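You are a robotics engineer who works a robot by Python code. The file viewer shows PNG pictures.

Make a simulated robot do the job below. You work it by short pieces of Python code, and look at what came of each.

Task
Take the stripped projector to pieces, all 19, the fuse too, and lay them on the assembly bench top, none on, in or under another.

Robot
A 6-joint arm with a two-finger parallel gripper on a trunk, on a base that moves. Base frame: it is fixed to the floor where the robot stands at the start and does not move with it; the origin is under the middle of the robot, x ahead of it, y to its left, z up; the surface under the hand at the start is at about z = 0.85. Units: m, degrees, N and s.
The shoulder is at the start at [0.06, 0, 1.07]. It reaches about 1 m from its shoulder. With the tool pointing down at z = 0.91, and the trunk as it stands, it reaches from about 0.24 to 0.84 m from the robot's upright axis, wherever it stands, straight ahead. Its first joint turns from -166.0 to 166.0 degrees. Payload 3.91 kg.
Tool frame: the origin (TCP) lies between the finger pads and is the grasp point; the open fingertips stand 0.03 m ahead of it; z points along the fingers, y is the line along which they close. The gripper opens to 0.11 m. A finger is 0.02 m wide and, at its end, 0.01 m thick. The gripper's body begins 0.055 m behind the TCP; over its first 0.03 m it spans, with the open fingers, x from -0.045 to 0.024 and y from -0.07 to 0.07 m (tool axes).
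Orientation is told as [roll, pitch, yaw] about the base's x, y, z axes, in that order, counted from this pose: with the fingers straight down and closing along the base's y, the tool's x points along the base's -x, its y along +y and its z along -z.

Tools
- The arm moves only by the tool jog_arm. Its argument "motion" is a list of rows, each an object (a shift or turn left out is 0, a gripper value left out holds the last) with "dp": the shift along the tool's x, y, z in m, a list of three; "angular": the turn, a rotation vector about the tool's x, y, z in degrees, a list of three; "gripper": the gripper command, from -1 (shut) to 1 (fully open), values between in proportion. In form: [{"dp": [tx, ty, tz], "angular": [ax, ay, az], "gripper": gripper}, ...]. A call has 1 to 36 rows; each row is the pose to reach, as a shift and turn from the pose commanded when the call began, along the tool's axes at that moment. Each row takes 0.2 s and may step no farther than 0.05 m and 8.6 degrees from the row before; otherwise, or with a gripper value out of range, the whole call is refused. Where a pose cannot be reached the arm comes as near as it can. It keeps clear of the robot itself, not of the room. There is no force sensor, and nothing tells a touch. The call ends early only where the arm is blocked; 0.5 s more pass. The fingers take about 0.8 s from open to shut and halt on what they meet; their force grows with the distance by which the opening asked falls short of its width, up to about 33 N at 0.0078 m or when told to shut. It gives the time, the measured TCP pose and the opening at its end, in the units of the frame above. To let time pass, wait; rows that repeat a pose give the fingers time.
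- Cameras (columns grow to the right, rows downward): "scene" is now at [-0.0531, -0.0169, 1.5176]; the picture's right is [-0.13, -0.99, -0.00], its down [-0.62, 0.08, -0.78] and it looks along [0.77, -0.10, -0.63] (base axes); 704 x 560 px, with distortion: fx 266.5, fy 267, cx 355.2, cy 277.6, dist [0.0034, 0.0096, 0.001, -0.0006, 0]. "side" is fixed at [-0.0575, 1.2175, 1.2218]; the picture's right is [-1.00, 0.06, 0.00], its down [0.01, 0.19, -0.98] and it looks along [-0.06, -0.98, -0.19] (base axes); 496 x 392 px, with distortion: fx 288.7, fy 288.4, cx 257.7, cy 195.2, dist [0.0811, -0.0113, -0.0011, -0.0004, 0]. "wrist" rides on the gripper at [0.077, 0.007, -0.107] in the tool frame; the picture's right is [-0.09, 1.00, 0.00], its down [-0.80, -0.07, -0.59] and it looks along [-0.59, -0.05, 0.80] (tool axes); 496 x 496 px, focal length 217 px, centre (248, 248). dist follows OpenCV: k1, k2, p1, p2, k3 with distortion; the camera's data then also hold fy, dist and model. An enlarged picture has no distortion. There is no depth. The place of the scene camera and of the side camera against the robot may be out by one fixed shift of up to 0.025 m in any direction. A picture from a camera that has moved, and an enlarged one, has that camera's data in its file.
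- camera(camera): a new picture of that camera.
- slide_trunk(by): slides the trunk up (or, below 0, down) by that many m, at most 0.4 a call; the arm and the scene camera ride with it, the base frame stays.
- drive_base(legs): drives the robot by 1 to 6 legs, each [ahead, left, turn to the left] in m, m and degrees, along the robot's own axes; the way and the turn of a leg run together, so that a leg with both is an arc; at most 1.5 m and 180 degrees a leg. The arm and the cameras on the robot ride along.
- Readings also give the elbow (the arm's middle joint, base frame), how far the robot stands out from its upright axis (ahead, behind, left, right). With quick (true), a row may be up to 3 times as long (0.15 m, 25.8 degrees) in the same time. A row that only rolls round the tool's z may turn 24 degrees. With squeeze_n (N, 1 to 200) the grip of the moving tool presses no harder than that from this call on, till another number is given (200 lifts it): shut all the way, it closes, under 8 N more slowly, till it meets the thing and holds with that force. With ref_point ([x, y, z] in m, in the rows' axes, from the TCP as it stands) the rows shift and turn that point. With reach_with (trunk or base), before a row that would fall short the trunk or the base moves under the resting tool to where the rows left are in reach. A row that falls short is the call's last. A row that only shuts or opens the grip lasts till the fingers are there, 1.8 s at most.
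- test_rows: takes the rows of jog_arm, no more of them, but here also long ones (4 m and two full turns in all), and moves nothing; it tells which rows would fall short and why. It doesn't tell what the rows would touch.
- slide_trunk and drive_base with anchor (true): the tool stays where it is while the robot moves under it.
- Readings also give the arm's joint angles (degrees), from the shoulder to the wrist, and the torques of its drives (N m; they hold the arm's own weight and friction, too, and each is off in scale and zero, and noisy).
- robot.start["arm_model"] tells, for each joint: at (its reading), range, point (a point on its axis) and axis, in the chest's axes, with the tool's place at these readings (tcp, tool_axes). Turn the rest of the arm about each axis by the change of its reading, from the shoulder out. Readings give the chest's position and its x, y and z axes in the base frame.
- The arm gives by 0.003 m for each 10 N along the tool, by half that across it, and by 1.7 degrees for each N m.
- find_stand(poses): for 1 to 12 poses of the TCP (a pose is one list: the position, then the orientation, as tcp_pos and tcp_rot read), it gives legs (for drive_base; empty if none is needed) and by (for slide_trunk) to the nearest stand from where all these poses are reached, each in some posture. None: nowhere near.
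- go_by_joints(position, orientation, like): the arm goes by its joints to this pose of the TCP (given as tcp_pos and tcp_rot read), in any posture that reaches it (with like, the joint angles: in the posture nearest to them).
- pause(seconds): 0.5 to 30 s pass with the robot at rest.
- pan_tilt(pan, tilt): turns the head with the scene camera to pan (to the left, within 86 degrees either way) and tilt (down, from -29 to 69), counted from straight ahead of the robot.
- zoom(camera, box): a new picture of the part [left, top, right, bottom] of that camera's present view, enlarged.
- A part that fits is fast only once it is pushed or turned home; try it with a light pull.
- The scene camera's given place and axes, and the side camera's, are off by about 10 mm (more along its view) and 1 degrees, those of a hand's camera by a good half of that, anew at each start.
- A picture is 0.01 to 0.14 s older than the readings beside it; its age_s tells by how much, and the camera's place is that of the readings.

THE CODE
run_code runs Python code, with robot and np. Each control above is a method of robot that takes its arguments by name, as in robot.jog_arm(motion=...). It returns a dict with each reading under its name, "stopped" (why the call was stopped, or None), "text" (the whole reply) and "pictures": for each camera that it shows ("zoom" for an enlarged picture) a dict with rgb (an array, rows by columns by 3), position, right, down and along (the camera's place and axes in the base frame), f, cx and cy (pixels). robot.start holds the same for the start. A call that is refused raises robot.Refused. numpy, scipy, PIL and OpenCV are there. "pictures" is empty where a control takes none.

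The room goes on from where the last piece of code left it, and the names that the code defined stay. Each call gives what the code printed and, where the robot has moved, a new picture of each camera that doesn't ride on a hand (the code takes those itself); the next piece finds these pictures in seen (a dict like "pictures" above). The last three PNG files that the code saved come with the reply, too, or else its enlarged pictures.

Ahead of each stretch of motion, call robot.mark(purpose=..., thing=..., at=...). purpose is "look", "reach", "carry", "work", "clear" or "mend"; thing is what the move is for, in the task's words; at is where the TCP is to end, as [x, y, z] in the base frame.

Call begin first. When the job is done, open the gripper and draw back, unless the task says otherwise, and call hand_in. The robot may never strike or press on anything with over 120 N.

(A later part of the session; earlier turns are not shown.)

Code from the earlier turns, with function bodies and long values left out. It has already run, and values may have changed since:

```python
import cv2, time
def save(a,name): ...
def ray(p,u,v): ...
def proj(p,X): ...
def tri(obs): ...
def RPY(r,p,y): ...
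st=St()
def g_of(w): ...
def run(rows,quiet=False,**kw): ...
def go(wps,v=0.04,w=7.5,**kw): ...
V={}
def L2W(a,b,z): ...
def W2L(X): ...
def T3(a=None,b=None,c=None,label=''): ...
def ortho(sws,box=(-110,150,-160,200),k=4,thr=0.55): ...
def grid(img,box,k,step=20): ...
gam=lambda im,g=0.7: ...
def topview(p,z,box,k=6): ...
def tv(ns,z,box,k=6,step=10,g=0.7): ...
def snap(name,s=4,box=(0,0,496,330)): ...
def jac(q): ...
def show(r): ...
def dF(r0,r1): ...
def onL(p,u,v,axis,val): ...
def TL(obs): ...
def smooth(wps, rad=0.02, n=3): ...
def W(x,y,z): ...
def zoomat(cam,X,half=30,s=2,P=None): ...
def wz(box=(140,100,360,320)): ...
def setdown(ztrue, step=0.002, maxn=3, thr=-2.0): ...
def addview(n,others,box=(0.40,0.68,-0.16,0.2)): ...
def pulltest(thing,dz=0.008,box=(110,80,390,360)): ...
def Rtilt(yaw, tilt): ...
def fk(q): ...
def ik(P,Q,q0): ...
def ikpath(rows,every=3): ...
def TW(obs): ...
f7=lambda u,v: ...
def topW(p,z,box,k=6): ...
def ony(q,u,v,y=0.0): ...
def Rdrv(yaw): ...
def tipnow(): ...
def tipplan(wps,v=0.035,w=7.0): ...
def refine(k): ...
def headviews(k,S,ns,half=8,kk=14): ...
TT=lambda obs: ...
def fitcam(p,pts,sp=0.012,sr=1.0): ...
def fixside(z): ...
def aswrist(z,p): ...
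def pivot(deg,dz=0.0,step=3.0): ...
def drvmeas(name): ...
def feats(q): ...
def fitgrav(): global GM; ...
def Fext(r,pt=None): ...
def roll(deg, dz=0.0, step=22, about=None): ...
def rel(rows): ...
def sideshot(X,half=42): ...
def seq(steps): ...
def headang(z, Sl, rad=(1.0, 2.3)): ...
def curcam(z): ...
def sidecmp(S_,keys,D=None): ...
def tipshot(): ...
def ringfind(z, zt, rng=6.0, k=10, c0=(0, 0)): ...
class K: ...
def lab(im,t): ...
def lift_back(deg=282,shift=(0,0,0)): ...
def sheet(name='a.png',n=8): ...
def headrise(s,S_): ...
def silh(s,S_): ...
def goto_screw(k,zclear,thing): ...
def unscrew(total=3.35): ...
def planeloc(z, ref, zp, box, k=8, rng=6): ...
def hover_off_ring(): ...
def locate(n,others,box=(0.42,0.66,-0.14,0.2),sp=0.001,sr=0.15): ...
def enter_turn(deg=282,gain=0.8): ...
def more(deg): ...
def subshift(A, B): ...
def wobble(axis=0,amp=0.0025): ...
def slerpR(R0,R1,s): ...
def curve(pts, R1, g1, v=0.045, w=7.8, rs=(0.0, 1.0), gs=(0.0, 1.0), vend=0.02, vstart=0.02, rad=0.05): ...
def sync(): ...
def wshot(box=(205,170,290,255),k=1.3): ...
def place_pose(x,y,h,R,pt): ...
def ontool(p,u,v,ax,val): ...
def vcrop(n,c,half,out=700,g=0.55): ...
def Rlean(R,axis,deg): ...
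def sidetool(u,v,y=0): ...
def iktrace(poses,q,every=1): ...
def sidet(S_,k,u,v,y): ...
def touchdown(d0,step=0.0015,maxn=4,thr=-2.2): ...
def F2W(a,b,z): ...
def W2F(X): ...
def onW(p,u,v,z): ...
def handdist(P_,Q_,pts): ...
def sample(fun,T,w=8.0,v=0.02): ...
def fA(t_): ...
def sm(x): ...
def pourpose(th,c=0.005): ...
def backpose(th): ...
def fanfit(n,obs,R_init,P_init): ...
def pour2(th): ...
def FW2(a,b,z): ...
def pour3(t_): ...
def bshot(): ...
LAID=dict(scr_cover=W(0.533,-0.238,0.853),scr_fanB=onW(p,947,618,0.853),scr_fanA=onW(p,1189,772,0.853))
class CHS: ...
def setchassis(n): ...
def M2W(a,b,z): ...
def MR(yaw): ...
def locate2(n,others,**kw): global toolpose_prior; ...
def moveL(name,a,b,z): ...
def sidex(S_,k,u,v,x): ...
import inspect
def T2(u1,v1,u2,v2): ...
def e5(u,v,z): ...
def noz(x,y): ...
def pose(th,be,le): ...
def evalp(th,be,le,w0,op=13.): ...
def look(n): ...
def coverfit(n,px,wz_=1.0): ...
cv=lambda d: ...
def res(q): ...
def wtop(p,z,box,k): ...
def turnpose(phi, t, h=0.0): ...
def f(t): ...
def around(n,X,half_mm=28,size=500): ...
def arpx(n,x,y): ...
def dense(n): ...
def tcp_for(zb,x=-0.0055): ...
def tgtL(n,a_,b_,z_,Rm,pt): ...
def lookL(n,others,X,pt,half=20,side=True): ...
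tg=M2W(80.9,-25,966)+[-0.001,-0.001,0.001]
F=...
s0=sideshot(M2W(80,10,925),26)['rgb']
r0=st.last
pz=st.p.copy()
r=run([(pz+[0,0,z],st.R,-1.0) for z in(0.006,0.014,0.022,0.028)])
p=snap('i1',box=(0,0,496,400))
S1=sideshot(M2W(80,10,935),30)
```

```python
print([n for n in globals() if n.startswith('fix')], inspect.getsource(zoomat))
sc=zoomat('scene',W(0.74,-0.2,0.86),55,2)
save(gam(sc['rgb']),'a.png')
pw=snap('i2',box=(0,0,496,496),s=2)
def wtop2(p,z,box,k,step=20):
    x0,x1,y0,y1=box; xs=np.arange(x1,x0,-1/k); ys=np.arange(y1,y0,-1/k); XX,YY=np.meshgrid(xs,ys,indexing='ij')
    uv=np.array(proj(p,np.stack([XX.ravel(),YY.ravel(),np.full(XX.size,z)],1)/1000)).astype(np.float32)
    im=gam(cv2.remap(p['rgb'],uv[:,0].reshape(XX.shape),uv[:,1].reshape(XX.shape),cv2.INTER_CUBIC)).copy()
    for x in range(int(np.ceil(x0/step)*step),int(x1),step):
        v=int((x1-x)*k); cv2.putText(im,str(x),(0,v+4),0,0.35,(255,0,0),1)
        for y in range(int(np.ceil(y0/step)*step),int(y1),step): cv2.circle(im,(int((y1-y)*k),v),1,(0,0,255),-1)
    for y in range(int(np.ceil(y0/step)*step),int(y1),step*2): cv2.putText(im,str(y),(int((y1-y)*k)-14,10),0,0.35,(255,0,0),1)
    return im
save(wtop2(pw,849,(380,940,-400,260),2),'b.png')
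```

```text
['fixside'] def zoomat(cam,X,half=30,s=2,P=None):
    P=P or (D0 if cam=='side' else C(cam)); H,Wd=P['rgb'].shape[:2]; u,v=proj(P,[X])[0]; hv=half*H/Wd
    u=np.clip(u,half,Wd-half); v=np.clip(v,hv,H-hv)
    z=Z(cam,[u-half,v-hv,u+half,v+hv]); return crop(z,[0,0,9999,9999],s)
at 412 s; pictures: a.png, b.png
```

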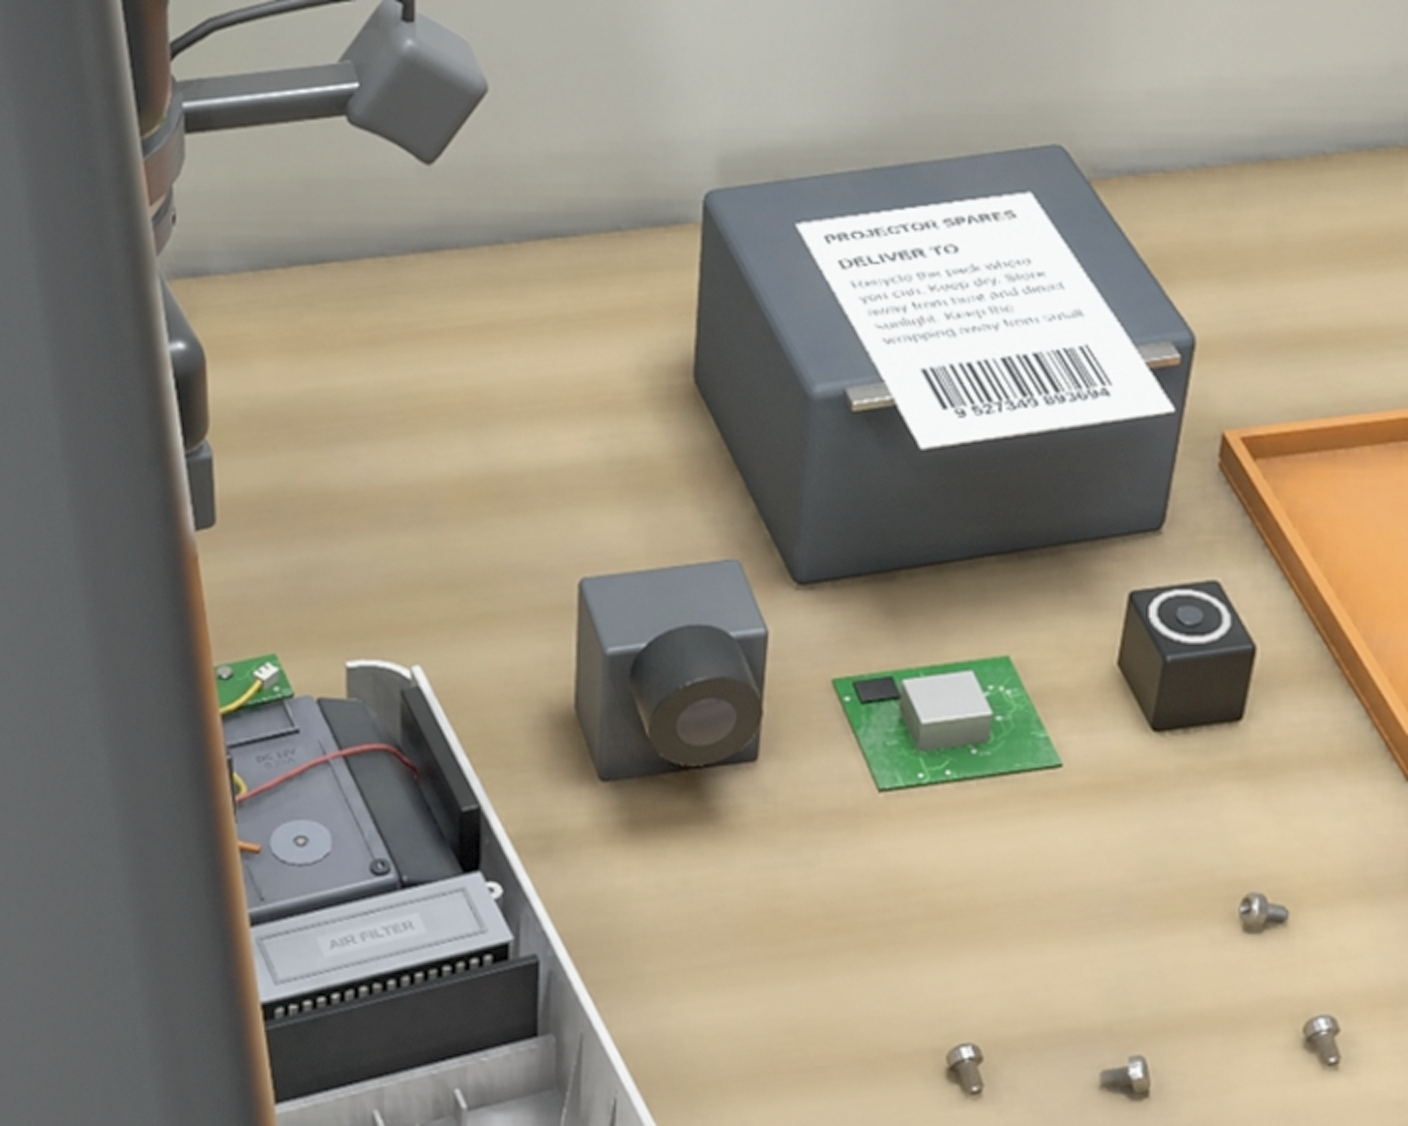

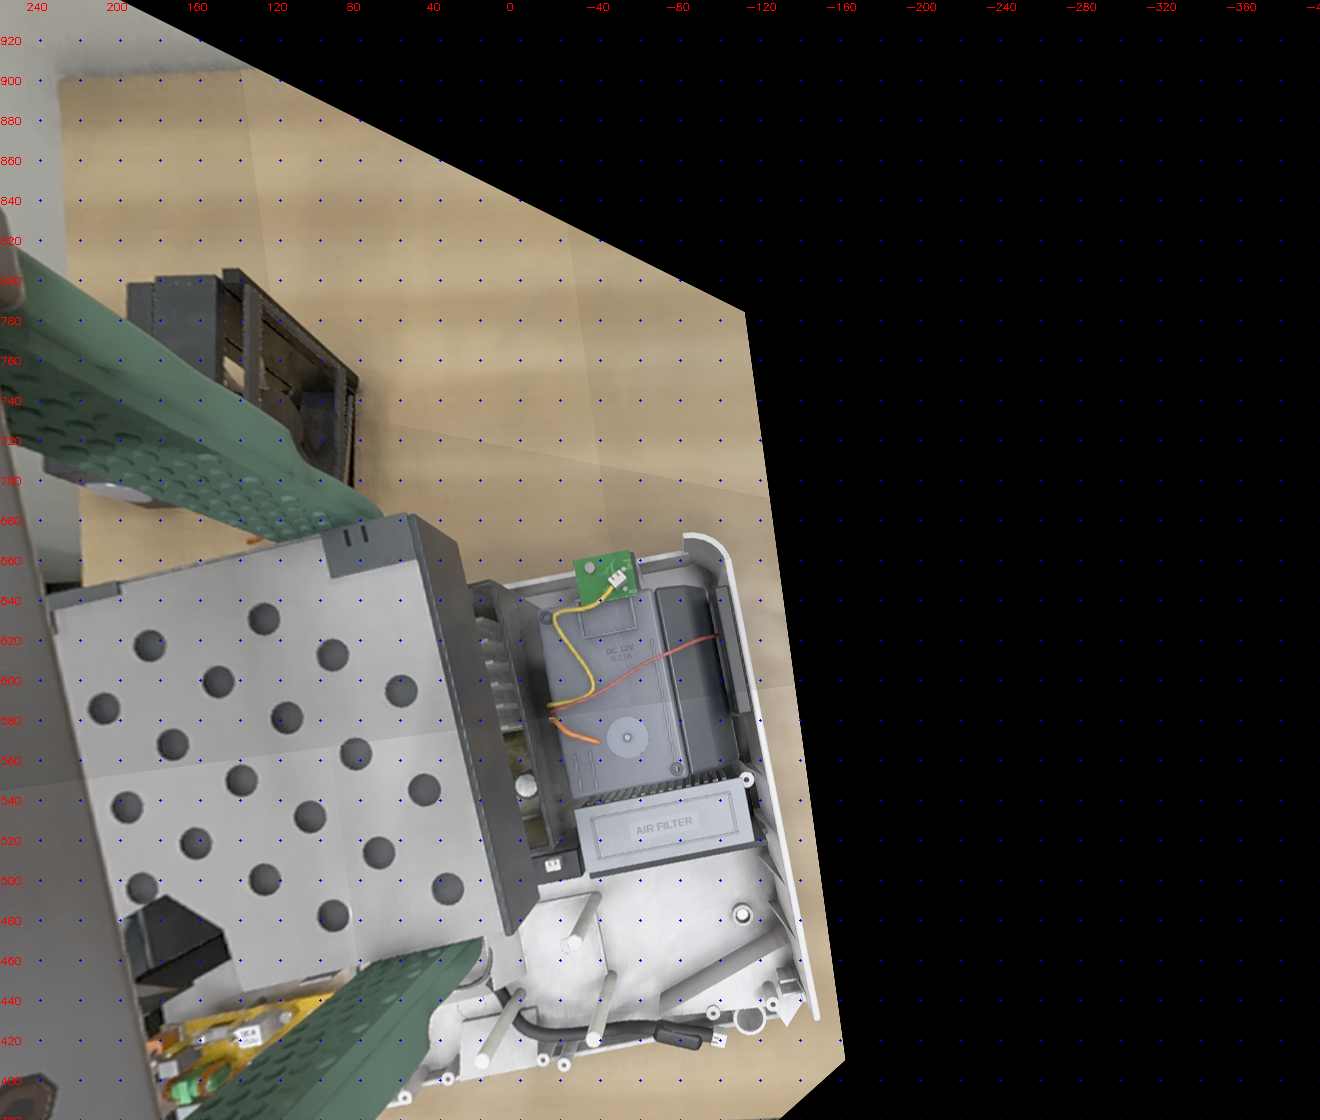

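```python
for n,q in dict(boxFL=(800,583),boxRL=(696,385),boxFR=(1163,528),lensFL=(600,779),lensRL=(577,700),brdFL=(880,790),brdFR=(1060,766),spkFL=(1155,730),back=(400,256)).items(): print(n,onW(sc,*q,0.849).round(3))
for n,q in dict(scr_cover=(965,1056),fanB=(1137,1077),psu=(1322,1028),fanA=(1255,912)).items(): print(n,onW(sc,*q,0.853).round(3))
Rl=RPY(0,0,2); Pl=W(0.795,-0.135,0.8825)
rows=curve([st.p+[0.02,-0.005,0.012],W(0.76,-0.12,0.985),Pl+[0,0,0.04],Pl+[0,0,0.008]],Rl,-1.0,rs=(0.05,0.72),v=0.04,vstart=0.012,vend=0.006,rad=0.04)
print(len(rows)); ikpath(rows,3); print(robot.test_rows(motion=rel(rows+[(Pl-[0,0,0.004],Rl,-1)]))['text'])
```

```text
boxFL [ 0.74  -0.231  0.849]
boxRL [ 0.846 -0.219  0.849]
boxFR [ 0.752 -0.35   0.849]
lensFL [ 0.66  -0.155  0.849]
lensRL [ 0.695 -0.154  0.849]
brdFL [ 0.645 -0.234  0.849]
brdFR [ 0.648 -0.288  0.849]
spkFL [ 0.66  -0.32   0.849]
back [ 0.935 -0.13   0.849]
scr_cover [ 0.538 -0.231  0.853]
fanB [ 0.525 -0.274  0.853]
psu [ 0.535 -0.327  0.853]
fanA [ 0.58  -0.323  0.853]
18
0 [ 0.595 -0.013  1.005] [ -6.  41.   0.  79.   0.  61. -96.]
3 [ 0.635 -0.037  1.003] [ -3.  45.   0.  70.   0.  64. -77.]
6 [ 0.674 -0.063  0.998] [ -0.  50.   0.  62.   0.  68. -57.]
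9 [ 0.713 -0.089  0.992] [  2.  56.   0.  52.   0.  72. -37.]
12 [ 0.751 -0.114  0.982] [  4.  62.   0.  40.   0.  77. -16.]
15 [ 0.793 -0.134  0.922] [ 5. 73.  0. 27.  0. 79. -7.]
17 [ 0.795 -0.135  0.89 ] [ 5. 76.  0. 27.  0. 77. -7.]
every row is in reach
at 412 s; pictures: scene, side
```

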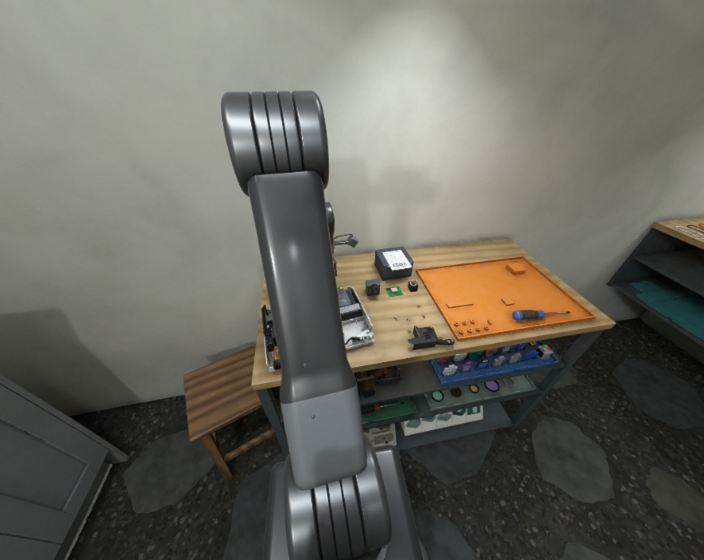

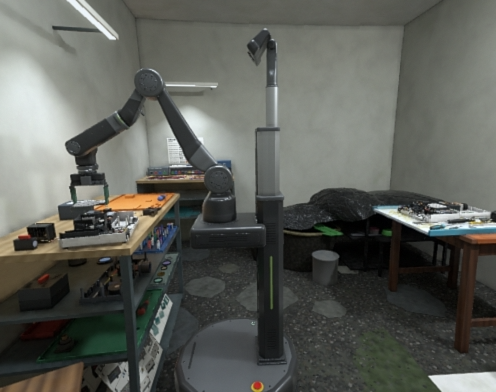

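```python
Rl=RPY(0,0,4); Pl=W(0.798,-0.124,0.8825)
robot.mark(purpose='carry',thing='power supply shield',at=[float(x) for x in Pl])
rows=curve([st.p+[0.02,-0.005,0.010],W(0.76,-0.11,0.985),Pl+[0,0,0.04],Pl+[0,0,0.009]],Rl,-1.0,rs=(0.05,0.72),v=0.04,vstart=0.012,vend=0.006,rad=0.04)
r=run(rows); print(Fext(r))
p=snap('i3',box=(0,0,496,400),s=2); save(gam(p['rgb']),'b.png'); save(sideshot(Pl+[0.02,0,-0.02],30)['rgb'],'a.png')
```

```text
t 416.3 L [ 278.  -167.4  889. ] pos [0.8012, -0.1208, 0.889] rot [0.2, 0.1, 4.3] w 0.1006 stop None 
  err mm [ 3.2  3.2 -2.5] J [4.3, 75.8, 0.0, 26.6, 0.2, 77.6, -8.8] T [0.31, -32.19, 0.79, -7.91, -1.0, -0.06, 0.03]
(array([ 0.1, -0.1,  0.1]), -0.04)
at 416 s; pictures: scene, side, b.png, a.png
```

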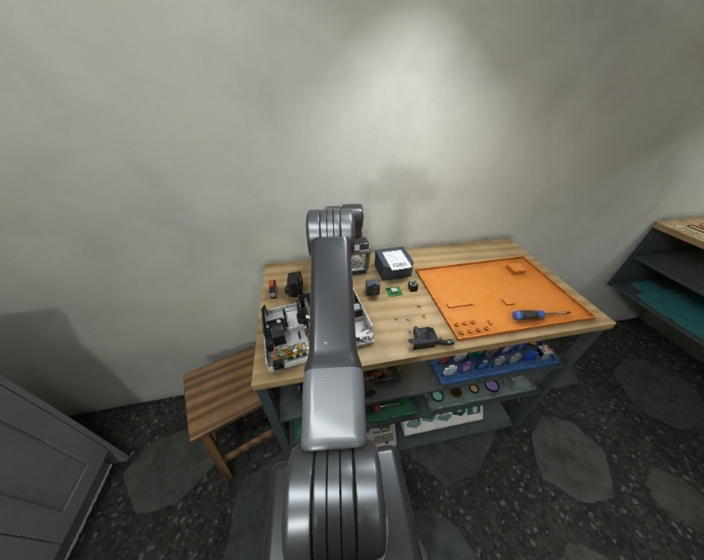

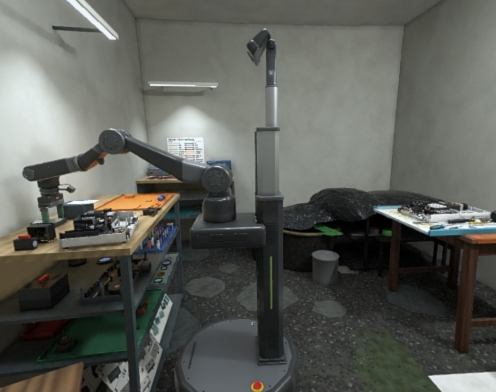

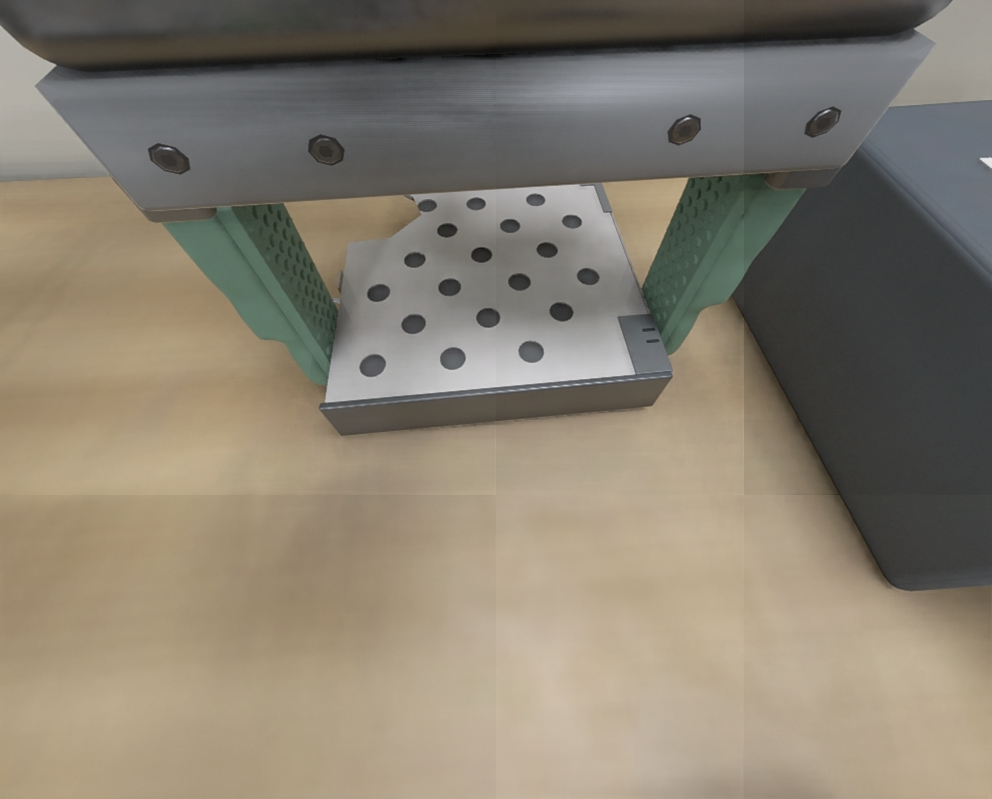

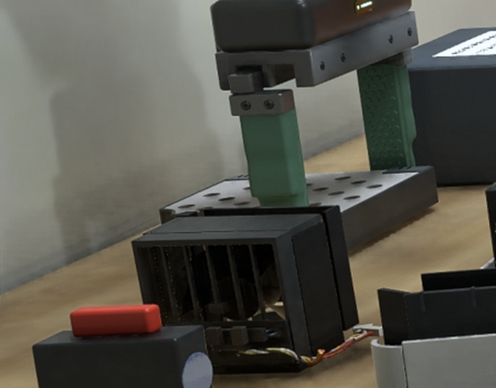

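```python
ok=touchdown(0.0058,step=0.0013,maxn=3,thr=-2.0); print(ok)
save(sideshot(Pl+[0.02,0,-0.02],24)['rgb'],'a.png')
```

```text
read z 0.8866 F [ 0.4 -0.7 -2.8] [0.1, 0.1, 4.4] 0.1006
True
at 417 s; pictures: scene, side, a.png
```

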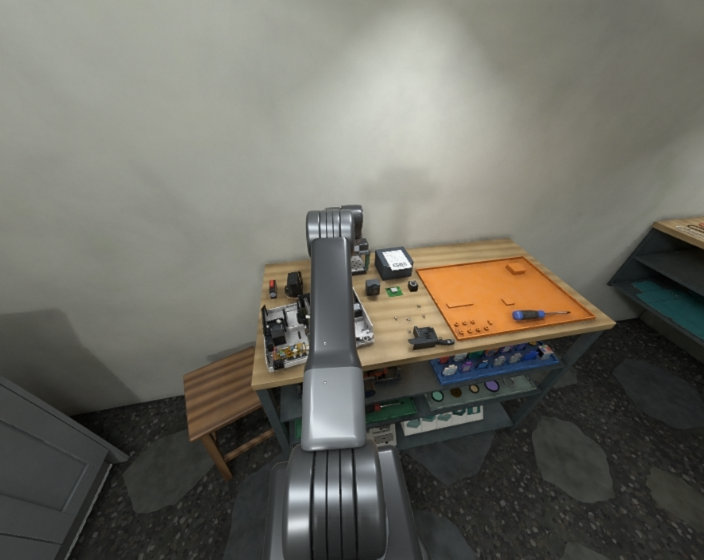

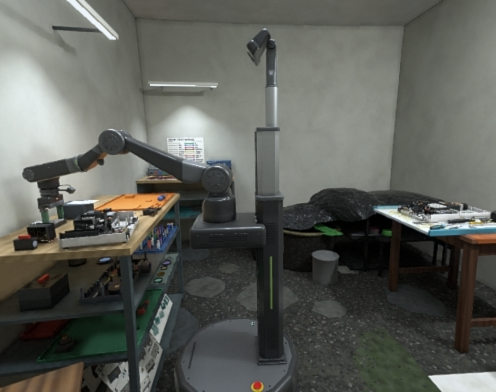

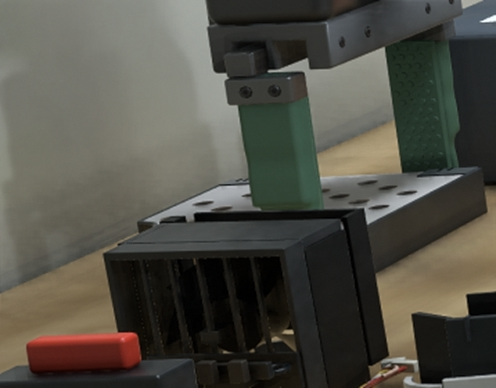

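```python
robot.mark(purpose='clear',thing='power supply shield',at=[0.798,-0.124,0.93])
r=run([(st.p+[0,0,0.001],st.R,1.0)])
LAID['shield']=W(0.83,-0.12,0.86)
robot.mark(purpose='reach',thing='power supply',at=[float(x) for x in M2W(80,5,945)])
tg=M2W(105,5,1000)
rows=curve([st.p+[-0.002,0,0.05],W(0.70,-0.04,1.0),tg],MR(2),g_of(0.07),rs=(0.3,0.9),gs=(0.3,0.8),v=0.04,vstart=0.01,vend=0.012,rad=0.04)
r=run(rows)
p=snap('j0',box=(0,0,496,400)); locate2('j0',['w1','w2','g0','i0','t4'])
save(gam(p['rgb'][200:1400,250:1750]),'b.png')
```

```text
t 417.8 L [ 277.  -166.6  883.2] pos [0.8001, -0.1202, 0.8832] rot [0.1, 0.2, 4.4] w 0.1101 stop None 
  err mm [ 2.1  3.8 -3.5] J [4.2, 76.2, 0.0, 26.8, 0.0, 77.1, -8.6] T [0.48, -31.86, 0.06, -8.3, -0.92, -0.16, 0.11]
t 420.1 L [104.1  12.6 999.7] pos [0.6007, 0.0291, 0.9997] rot [0.1, 0.1, 12.9] w 0.07 stop None 
  err mm [ 1.4  1.6 -0.3] J [-10.0, 41.4, 0.0, 77.9, 0.1, 60.8, -3.0] T [1.51, -20.65, 0.25, -7.3, -0.82, 0.0, 0.01]
j0 [52, 90, 75, 47, 73] shift [-0.6  0.6 -0.4] [ 0.04  0.01 -0.03] tool L [105.5   6.6 999.4] [ 0.13  0.08 11.2 ] cmd L [ 102.4   11.3 1000. ]
at 420 s; pictures: scene, side, b.png
```

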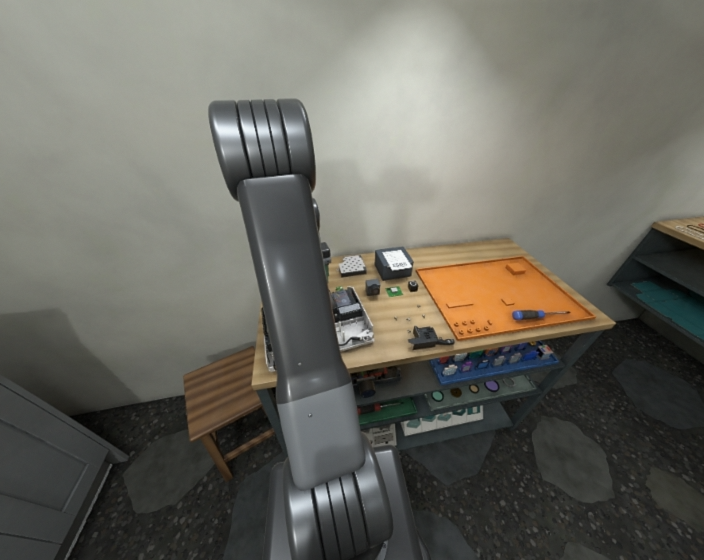

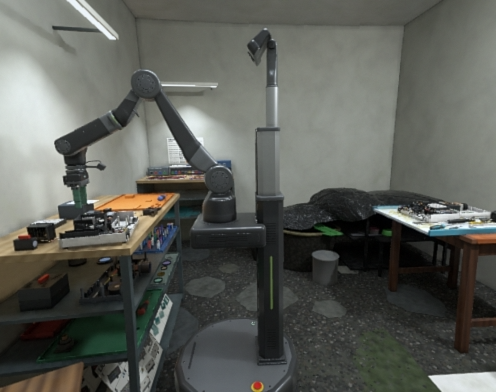

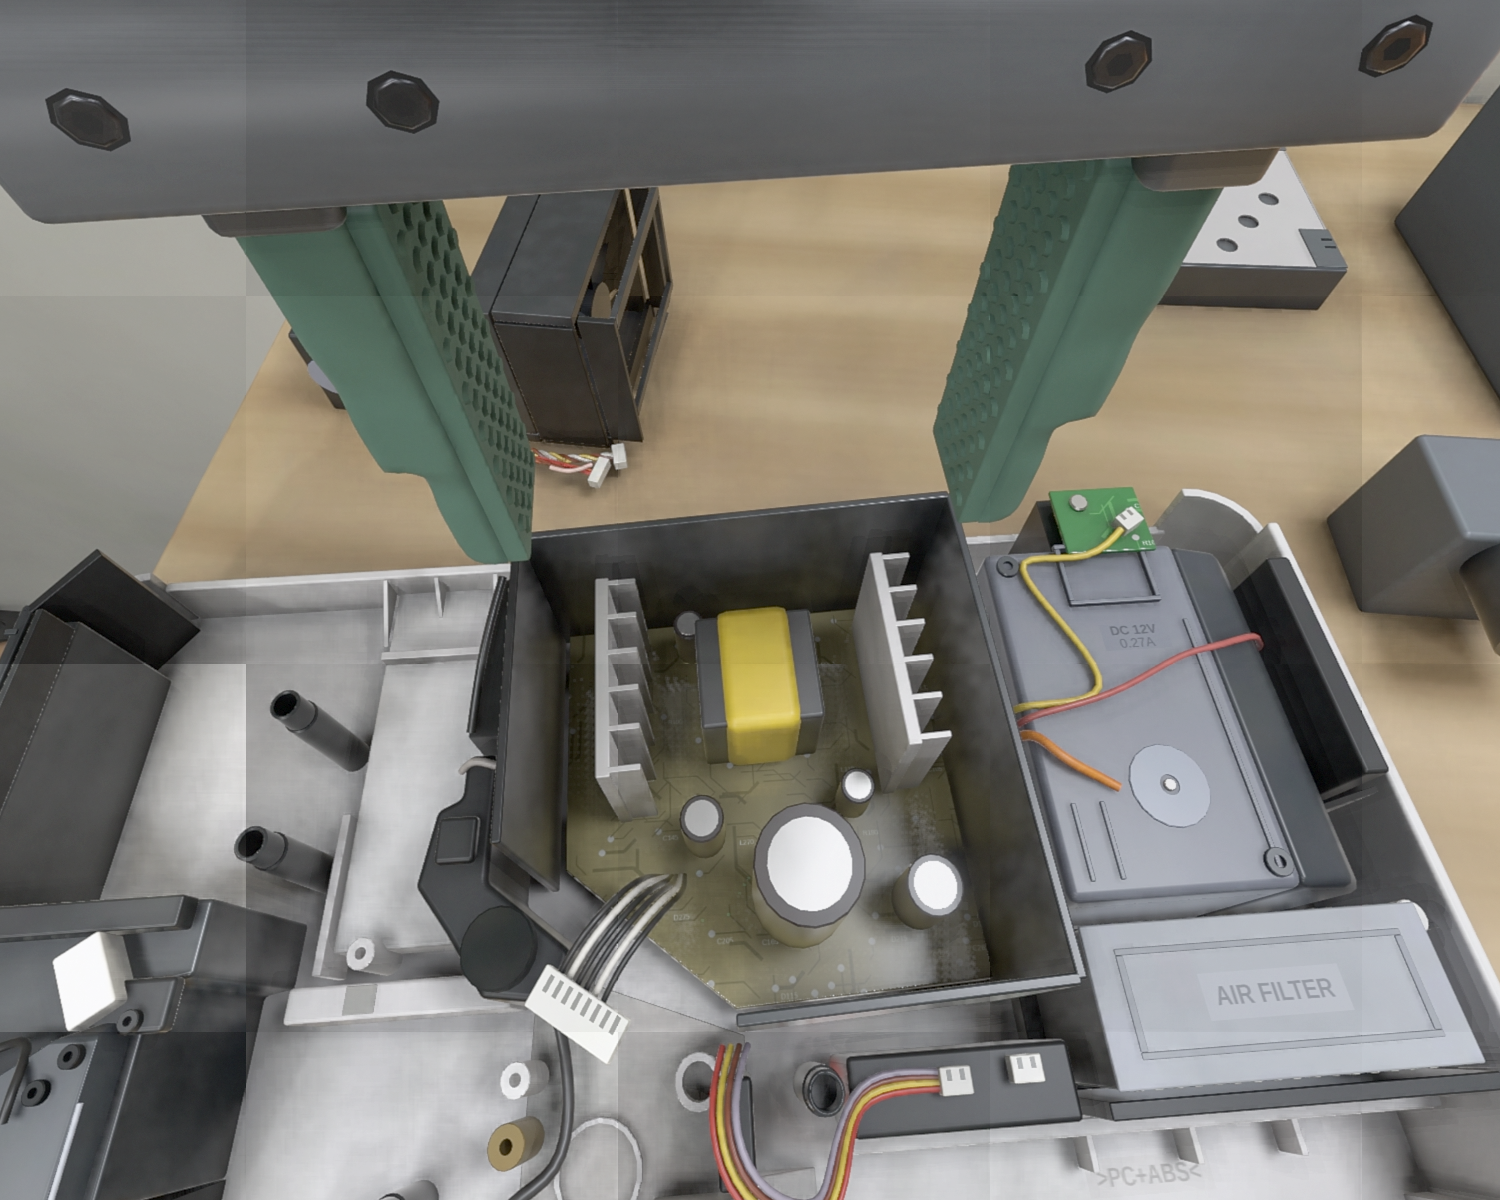

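```python
S1=sideshot(M2W(80,5,905),20); save(cv2.resize(gam(S1['rgb'],0.55),None,fx=2.5,fy=2.5,interpolation=cv2.INTER_CUBIC),'a.png')
im=gam(p['rgb'][660:1260,700:1400],0.6); save(cv2.resize(im,None,fx=2,fy=2,interpolation=cv2.INTER_CUBIC),'b.png')
print(np.round(W2L(np.array(p['position'])),1))
```

```text
[  28.6   10.7 1098.9]
at 420 s; pictures: a.png, b.png
```

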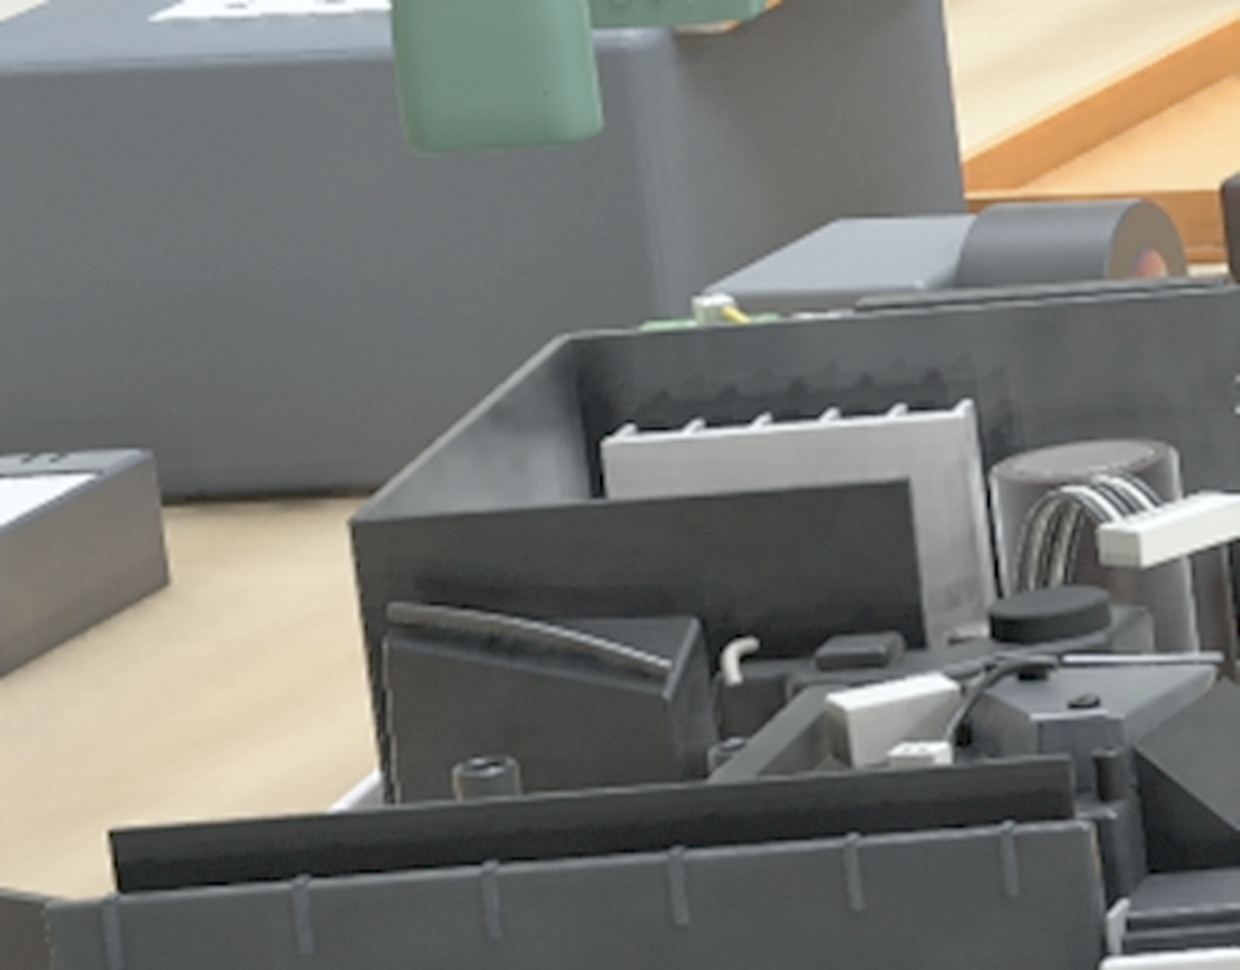

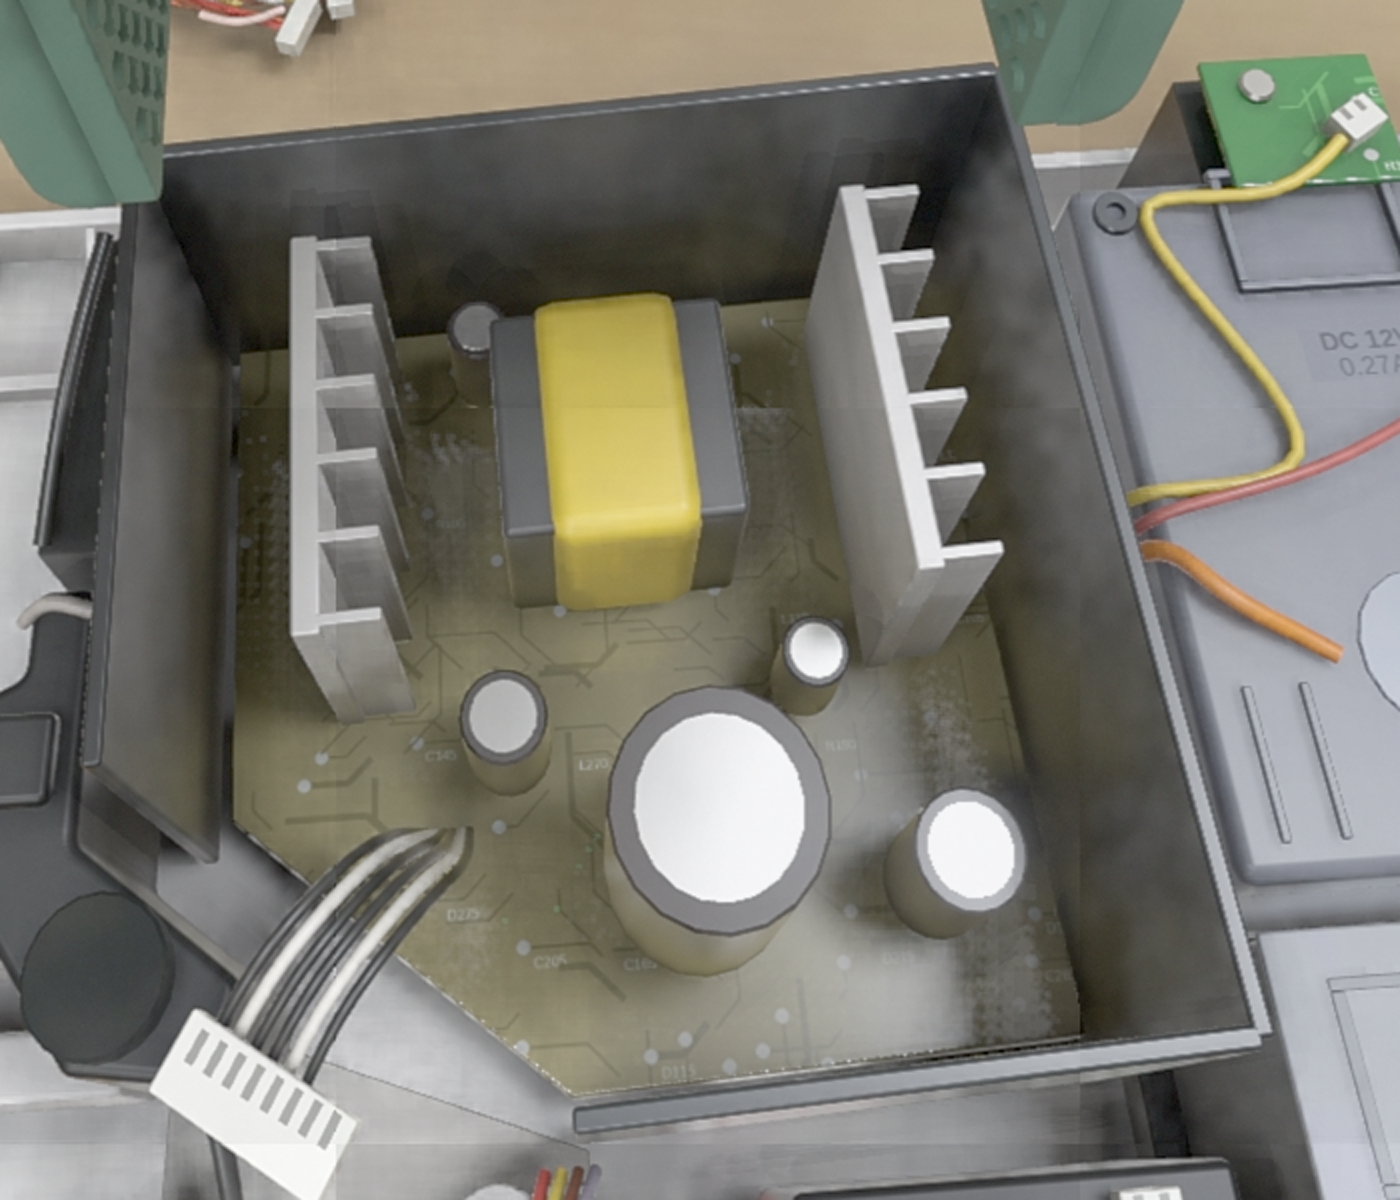

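```python
def tomap(s):
    s=dict(s); s['position']=CHS.R@np.array(s['position'])+CHS.t
    for k in('right','down','along'): s[k]=CHS.R@np.array(s[k])
    return s
Sm=tomap(S1)
J=lambda u,v:(V['j0'],700+u/2,660+v/2)
for n,(q,s_) in dict(wallRR=((995,66),(565,335)),wallLF=((90,765),(908,481)),hsR_rear=((842,188),(603,440)),hsR_front=((922,567),(958,413)),cap=((720,808),(1085,461)),knob=((95,975),(1050,600))).items():
    X,e=tri([J(*q),(Sm,s_[0]/2.5,s_[1]/2.5)]); print(n,np.round(W2L(X),1),e)
def vert(top,bot,ztop=None,zbot=None):
    # a vertical edge seen from top to foot: one height known gives the other
    if ztop is not None:
        A=onW(*J(*top),ztop/1000); o,d=ray(*J(*bot)); t=((A-o)[:2]@d[:2])/(d[:2]@d[:2]); return np.round(W2L(A),1),np.round(W2L(o+t*d),1)
    B=onW(*J(*bot),zbot/1000); o,d=ray(*J(*top)); t=((B-o)[:2]@d[:2])/(d[:2]@d[:2]); return np.round(W2L(o+t*d),1),np.round(W2L(B),1)
globals()['vert']=vert
```

```text
wallRR [129.2 -42.7 924. ] [0.0001, 0.0001]
wallLF [ 61.1  54.7 923.4] [0.0001, 0.0001]
hsR_rear [120.3 -24.7 913.1] [0.0003, 0.0003]
hsR_front [ 77.1 -26.6 912.8] [0.0005, 0.0005]
cap [ 56.2  -3.6 910.3] [0.0002, 0.0002]
knob [ 46.   56.4 906.7] [0.0, 0.0]
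at 420 s; pictures: none, as the robot has not moved
```

```python
print(vert((922,567),(868,666),ztop=913)); print(vert((295,636),(342,722),ztop=913))
zb=872
print(vert((505,532),(516,606),zbot=zb)); print(vert((747,508),(733,586),zbot=zb))
save(np.hstack([tv(['j0'],913,(20,140,-60,70),6),tv(['j0'],899,(20,140,-60,70),6)]),'a.png')
```

```text
(array([ 76.6, -26.6, 913. ]), array([ 76.6, -26.7, 869.3]))
(array([ 73.7,  37.8, 913. ]), array([ 73.7,  37.9, 871.3]))
(array([ 85.6,  16.6, 903.3]), array([ 85.6,  16.4, 872. ]))
(array([ 86.5, -10.3, 903.4]), array([ 86.3, -10.8, 872. ]))
at 420 s; pictures: a.png
```

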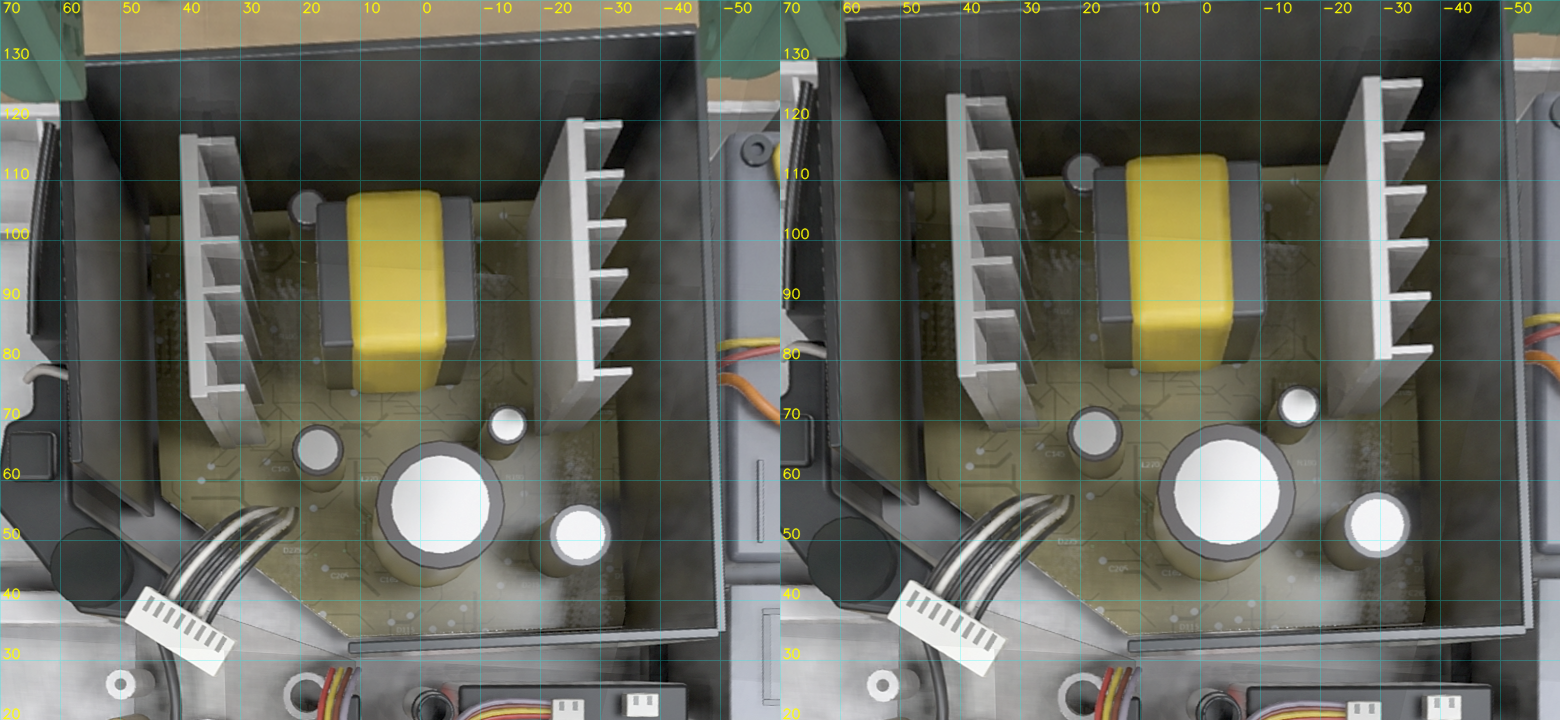

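```python
robot.mark(purpose='reach',thing='power supply',at=[float(x) for x in M2W(90,34.4,935.5)])
tg=moveL('j0',90,34.2,959)
rows=curve([tg+[0,0,0.014],tg],MR(2.1),g_of(0.016),gs=(0,0.5),v=0.025,vstart=0.012,vend=0.005,rad=0.012)
r=run(rows)
lookL('j1',['j0','w2','g0'],L2W(90,34.4,913),[0,0,0.03],half=40)
```

```text
t 421.5 L [ 87.8  40.7 960.3] pos [0.5802, 0.0542, 0.9603] rot [-0.1, -0.1, 13.4] w 0.0159 stop None 
  err mm [1.4 2.5 0.7] J [-13.1, 42.9, 0.0, 83.5, -0.1, 53.5, -0.1] T [1.36, -20.65, 0.53, -6.13, -0.8, 0.13, 0.05]
j1 [255, 87, 110] shift [-0.7 -0.3 -0.7] [ 0.06 -0.04 -0.04] tool L [ 89.6  34.9 959.4] [-0.1  -0.22 11.72] cmd L [ 86.1  38.5 959.6]
target in tool [-0.2 -0.4 46.4]
at 422 s; pictures: scene, side, b.png, a.png
```

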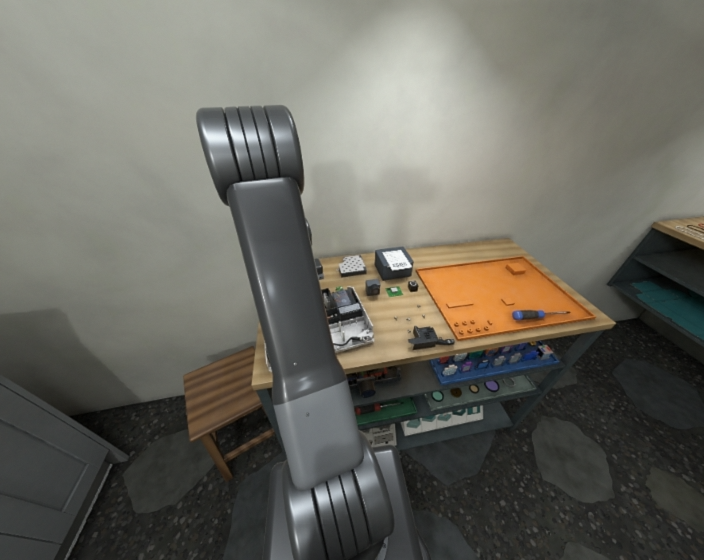

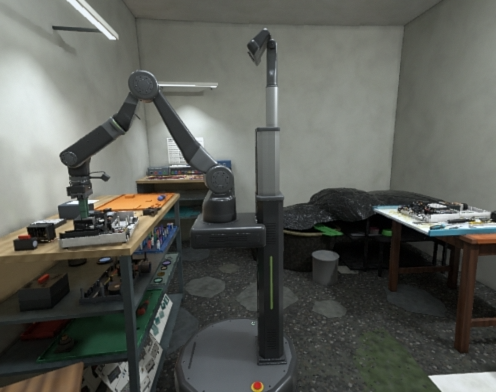

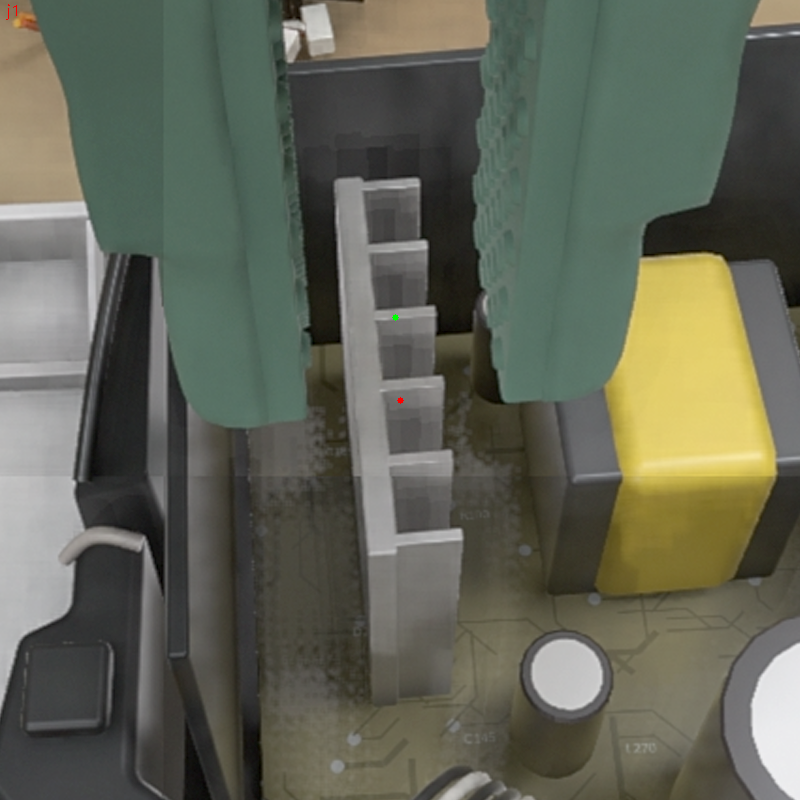

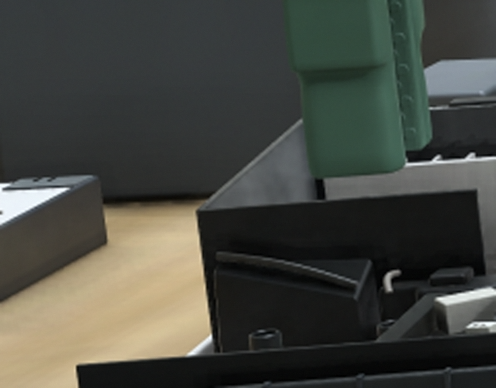

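```python
def descend(tg,fr=(0.5,1.0),lim=4.0,v=0.005):
    r0=st.last; F0=Fext(r0)[0]; p0=st.p.copy()
    for f_ in fr:
        r=go([(p0+(tg-p0)*f_,None,None)],v=v,quiet=True); F=Fext(r)[0]; print('  z %.4f'%r['tcp_pos'][2],'Fext',F,'dF',dF(r0,r))
        if np.linalg.norm(F)>lim and np.linalg.norm(dF(r0,r))>lim-1: return False
    return True
ok=descend(moveL('j1',90,34.2,935.8),(0.42,0.8,1.0))
if ok:
    r=run([(st.p,st.R,-1.0)],squeeze_n=200); print(Fext(r))
    F=pulltest('power supply',0.005,(130,100,400,370)); print(Fext(st.last))
save(sideshot(M2W(80,20,915),26)['rgb'],'b.png')
```

```text
z 0.9482 Fext [ 0.6 -0.5 -1. ] dF [ 0.9  0.2 -0.3]
  z 0.9388 Fext [ 0.2  0.1 -0.2] dF [0.1 0.7 0.8]
  z 0.9350 Fext [ 0.4 -0.  -0.5] dF [0.6 0.8 0.3]
t 424.6 L [ 86.9  42.5 934.6] pos [0.579, 0.0558, 0.9346] rot [0.1, 0.0, 13.3] w 0.0028 stop None 
  err mm [-0.4  4.7 -1.4] J [-13.2, 45.3, 0.0, 84.0, 0.1, 50.5, -0.1] T [3.93, -21.58, 0.38, -6.84, -1.57, 0.0, 0.04]
(array([ 1.3, -5.3,  0.6]), -0.03)
t 425.3 L [ 89.3  41.8 934.3] pos [0.5815, 0.0555, 0.9343] rot [0.1, -0.2, 12.8] w 0.0028 stop None 
  err mm [ 2.1  4.4 -6.7] J [-13.1, 45.2, 0.0, 84.1, 0.1, 50.5, 0.2] T [2.22, -28.33, 0.28, -7.62, -1.95, 0.29, -0.1]
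pull F [-2.6  1.1 12. ]
(array([-0.9, -3.8, 12.6]), -0.17)
at 425 s; pictures: scene, side, a.png, b.png
```

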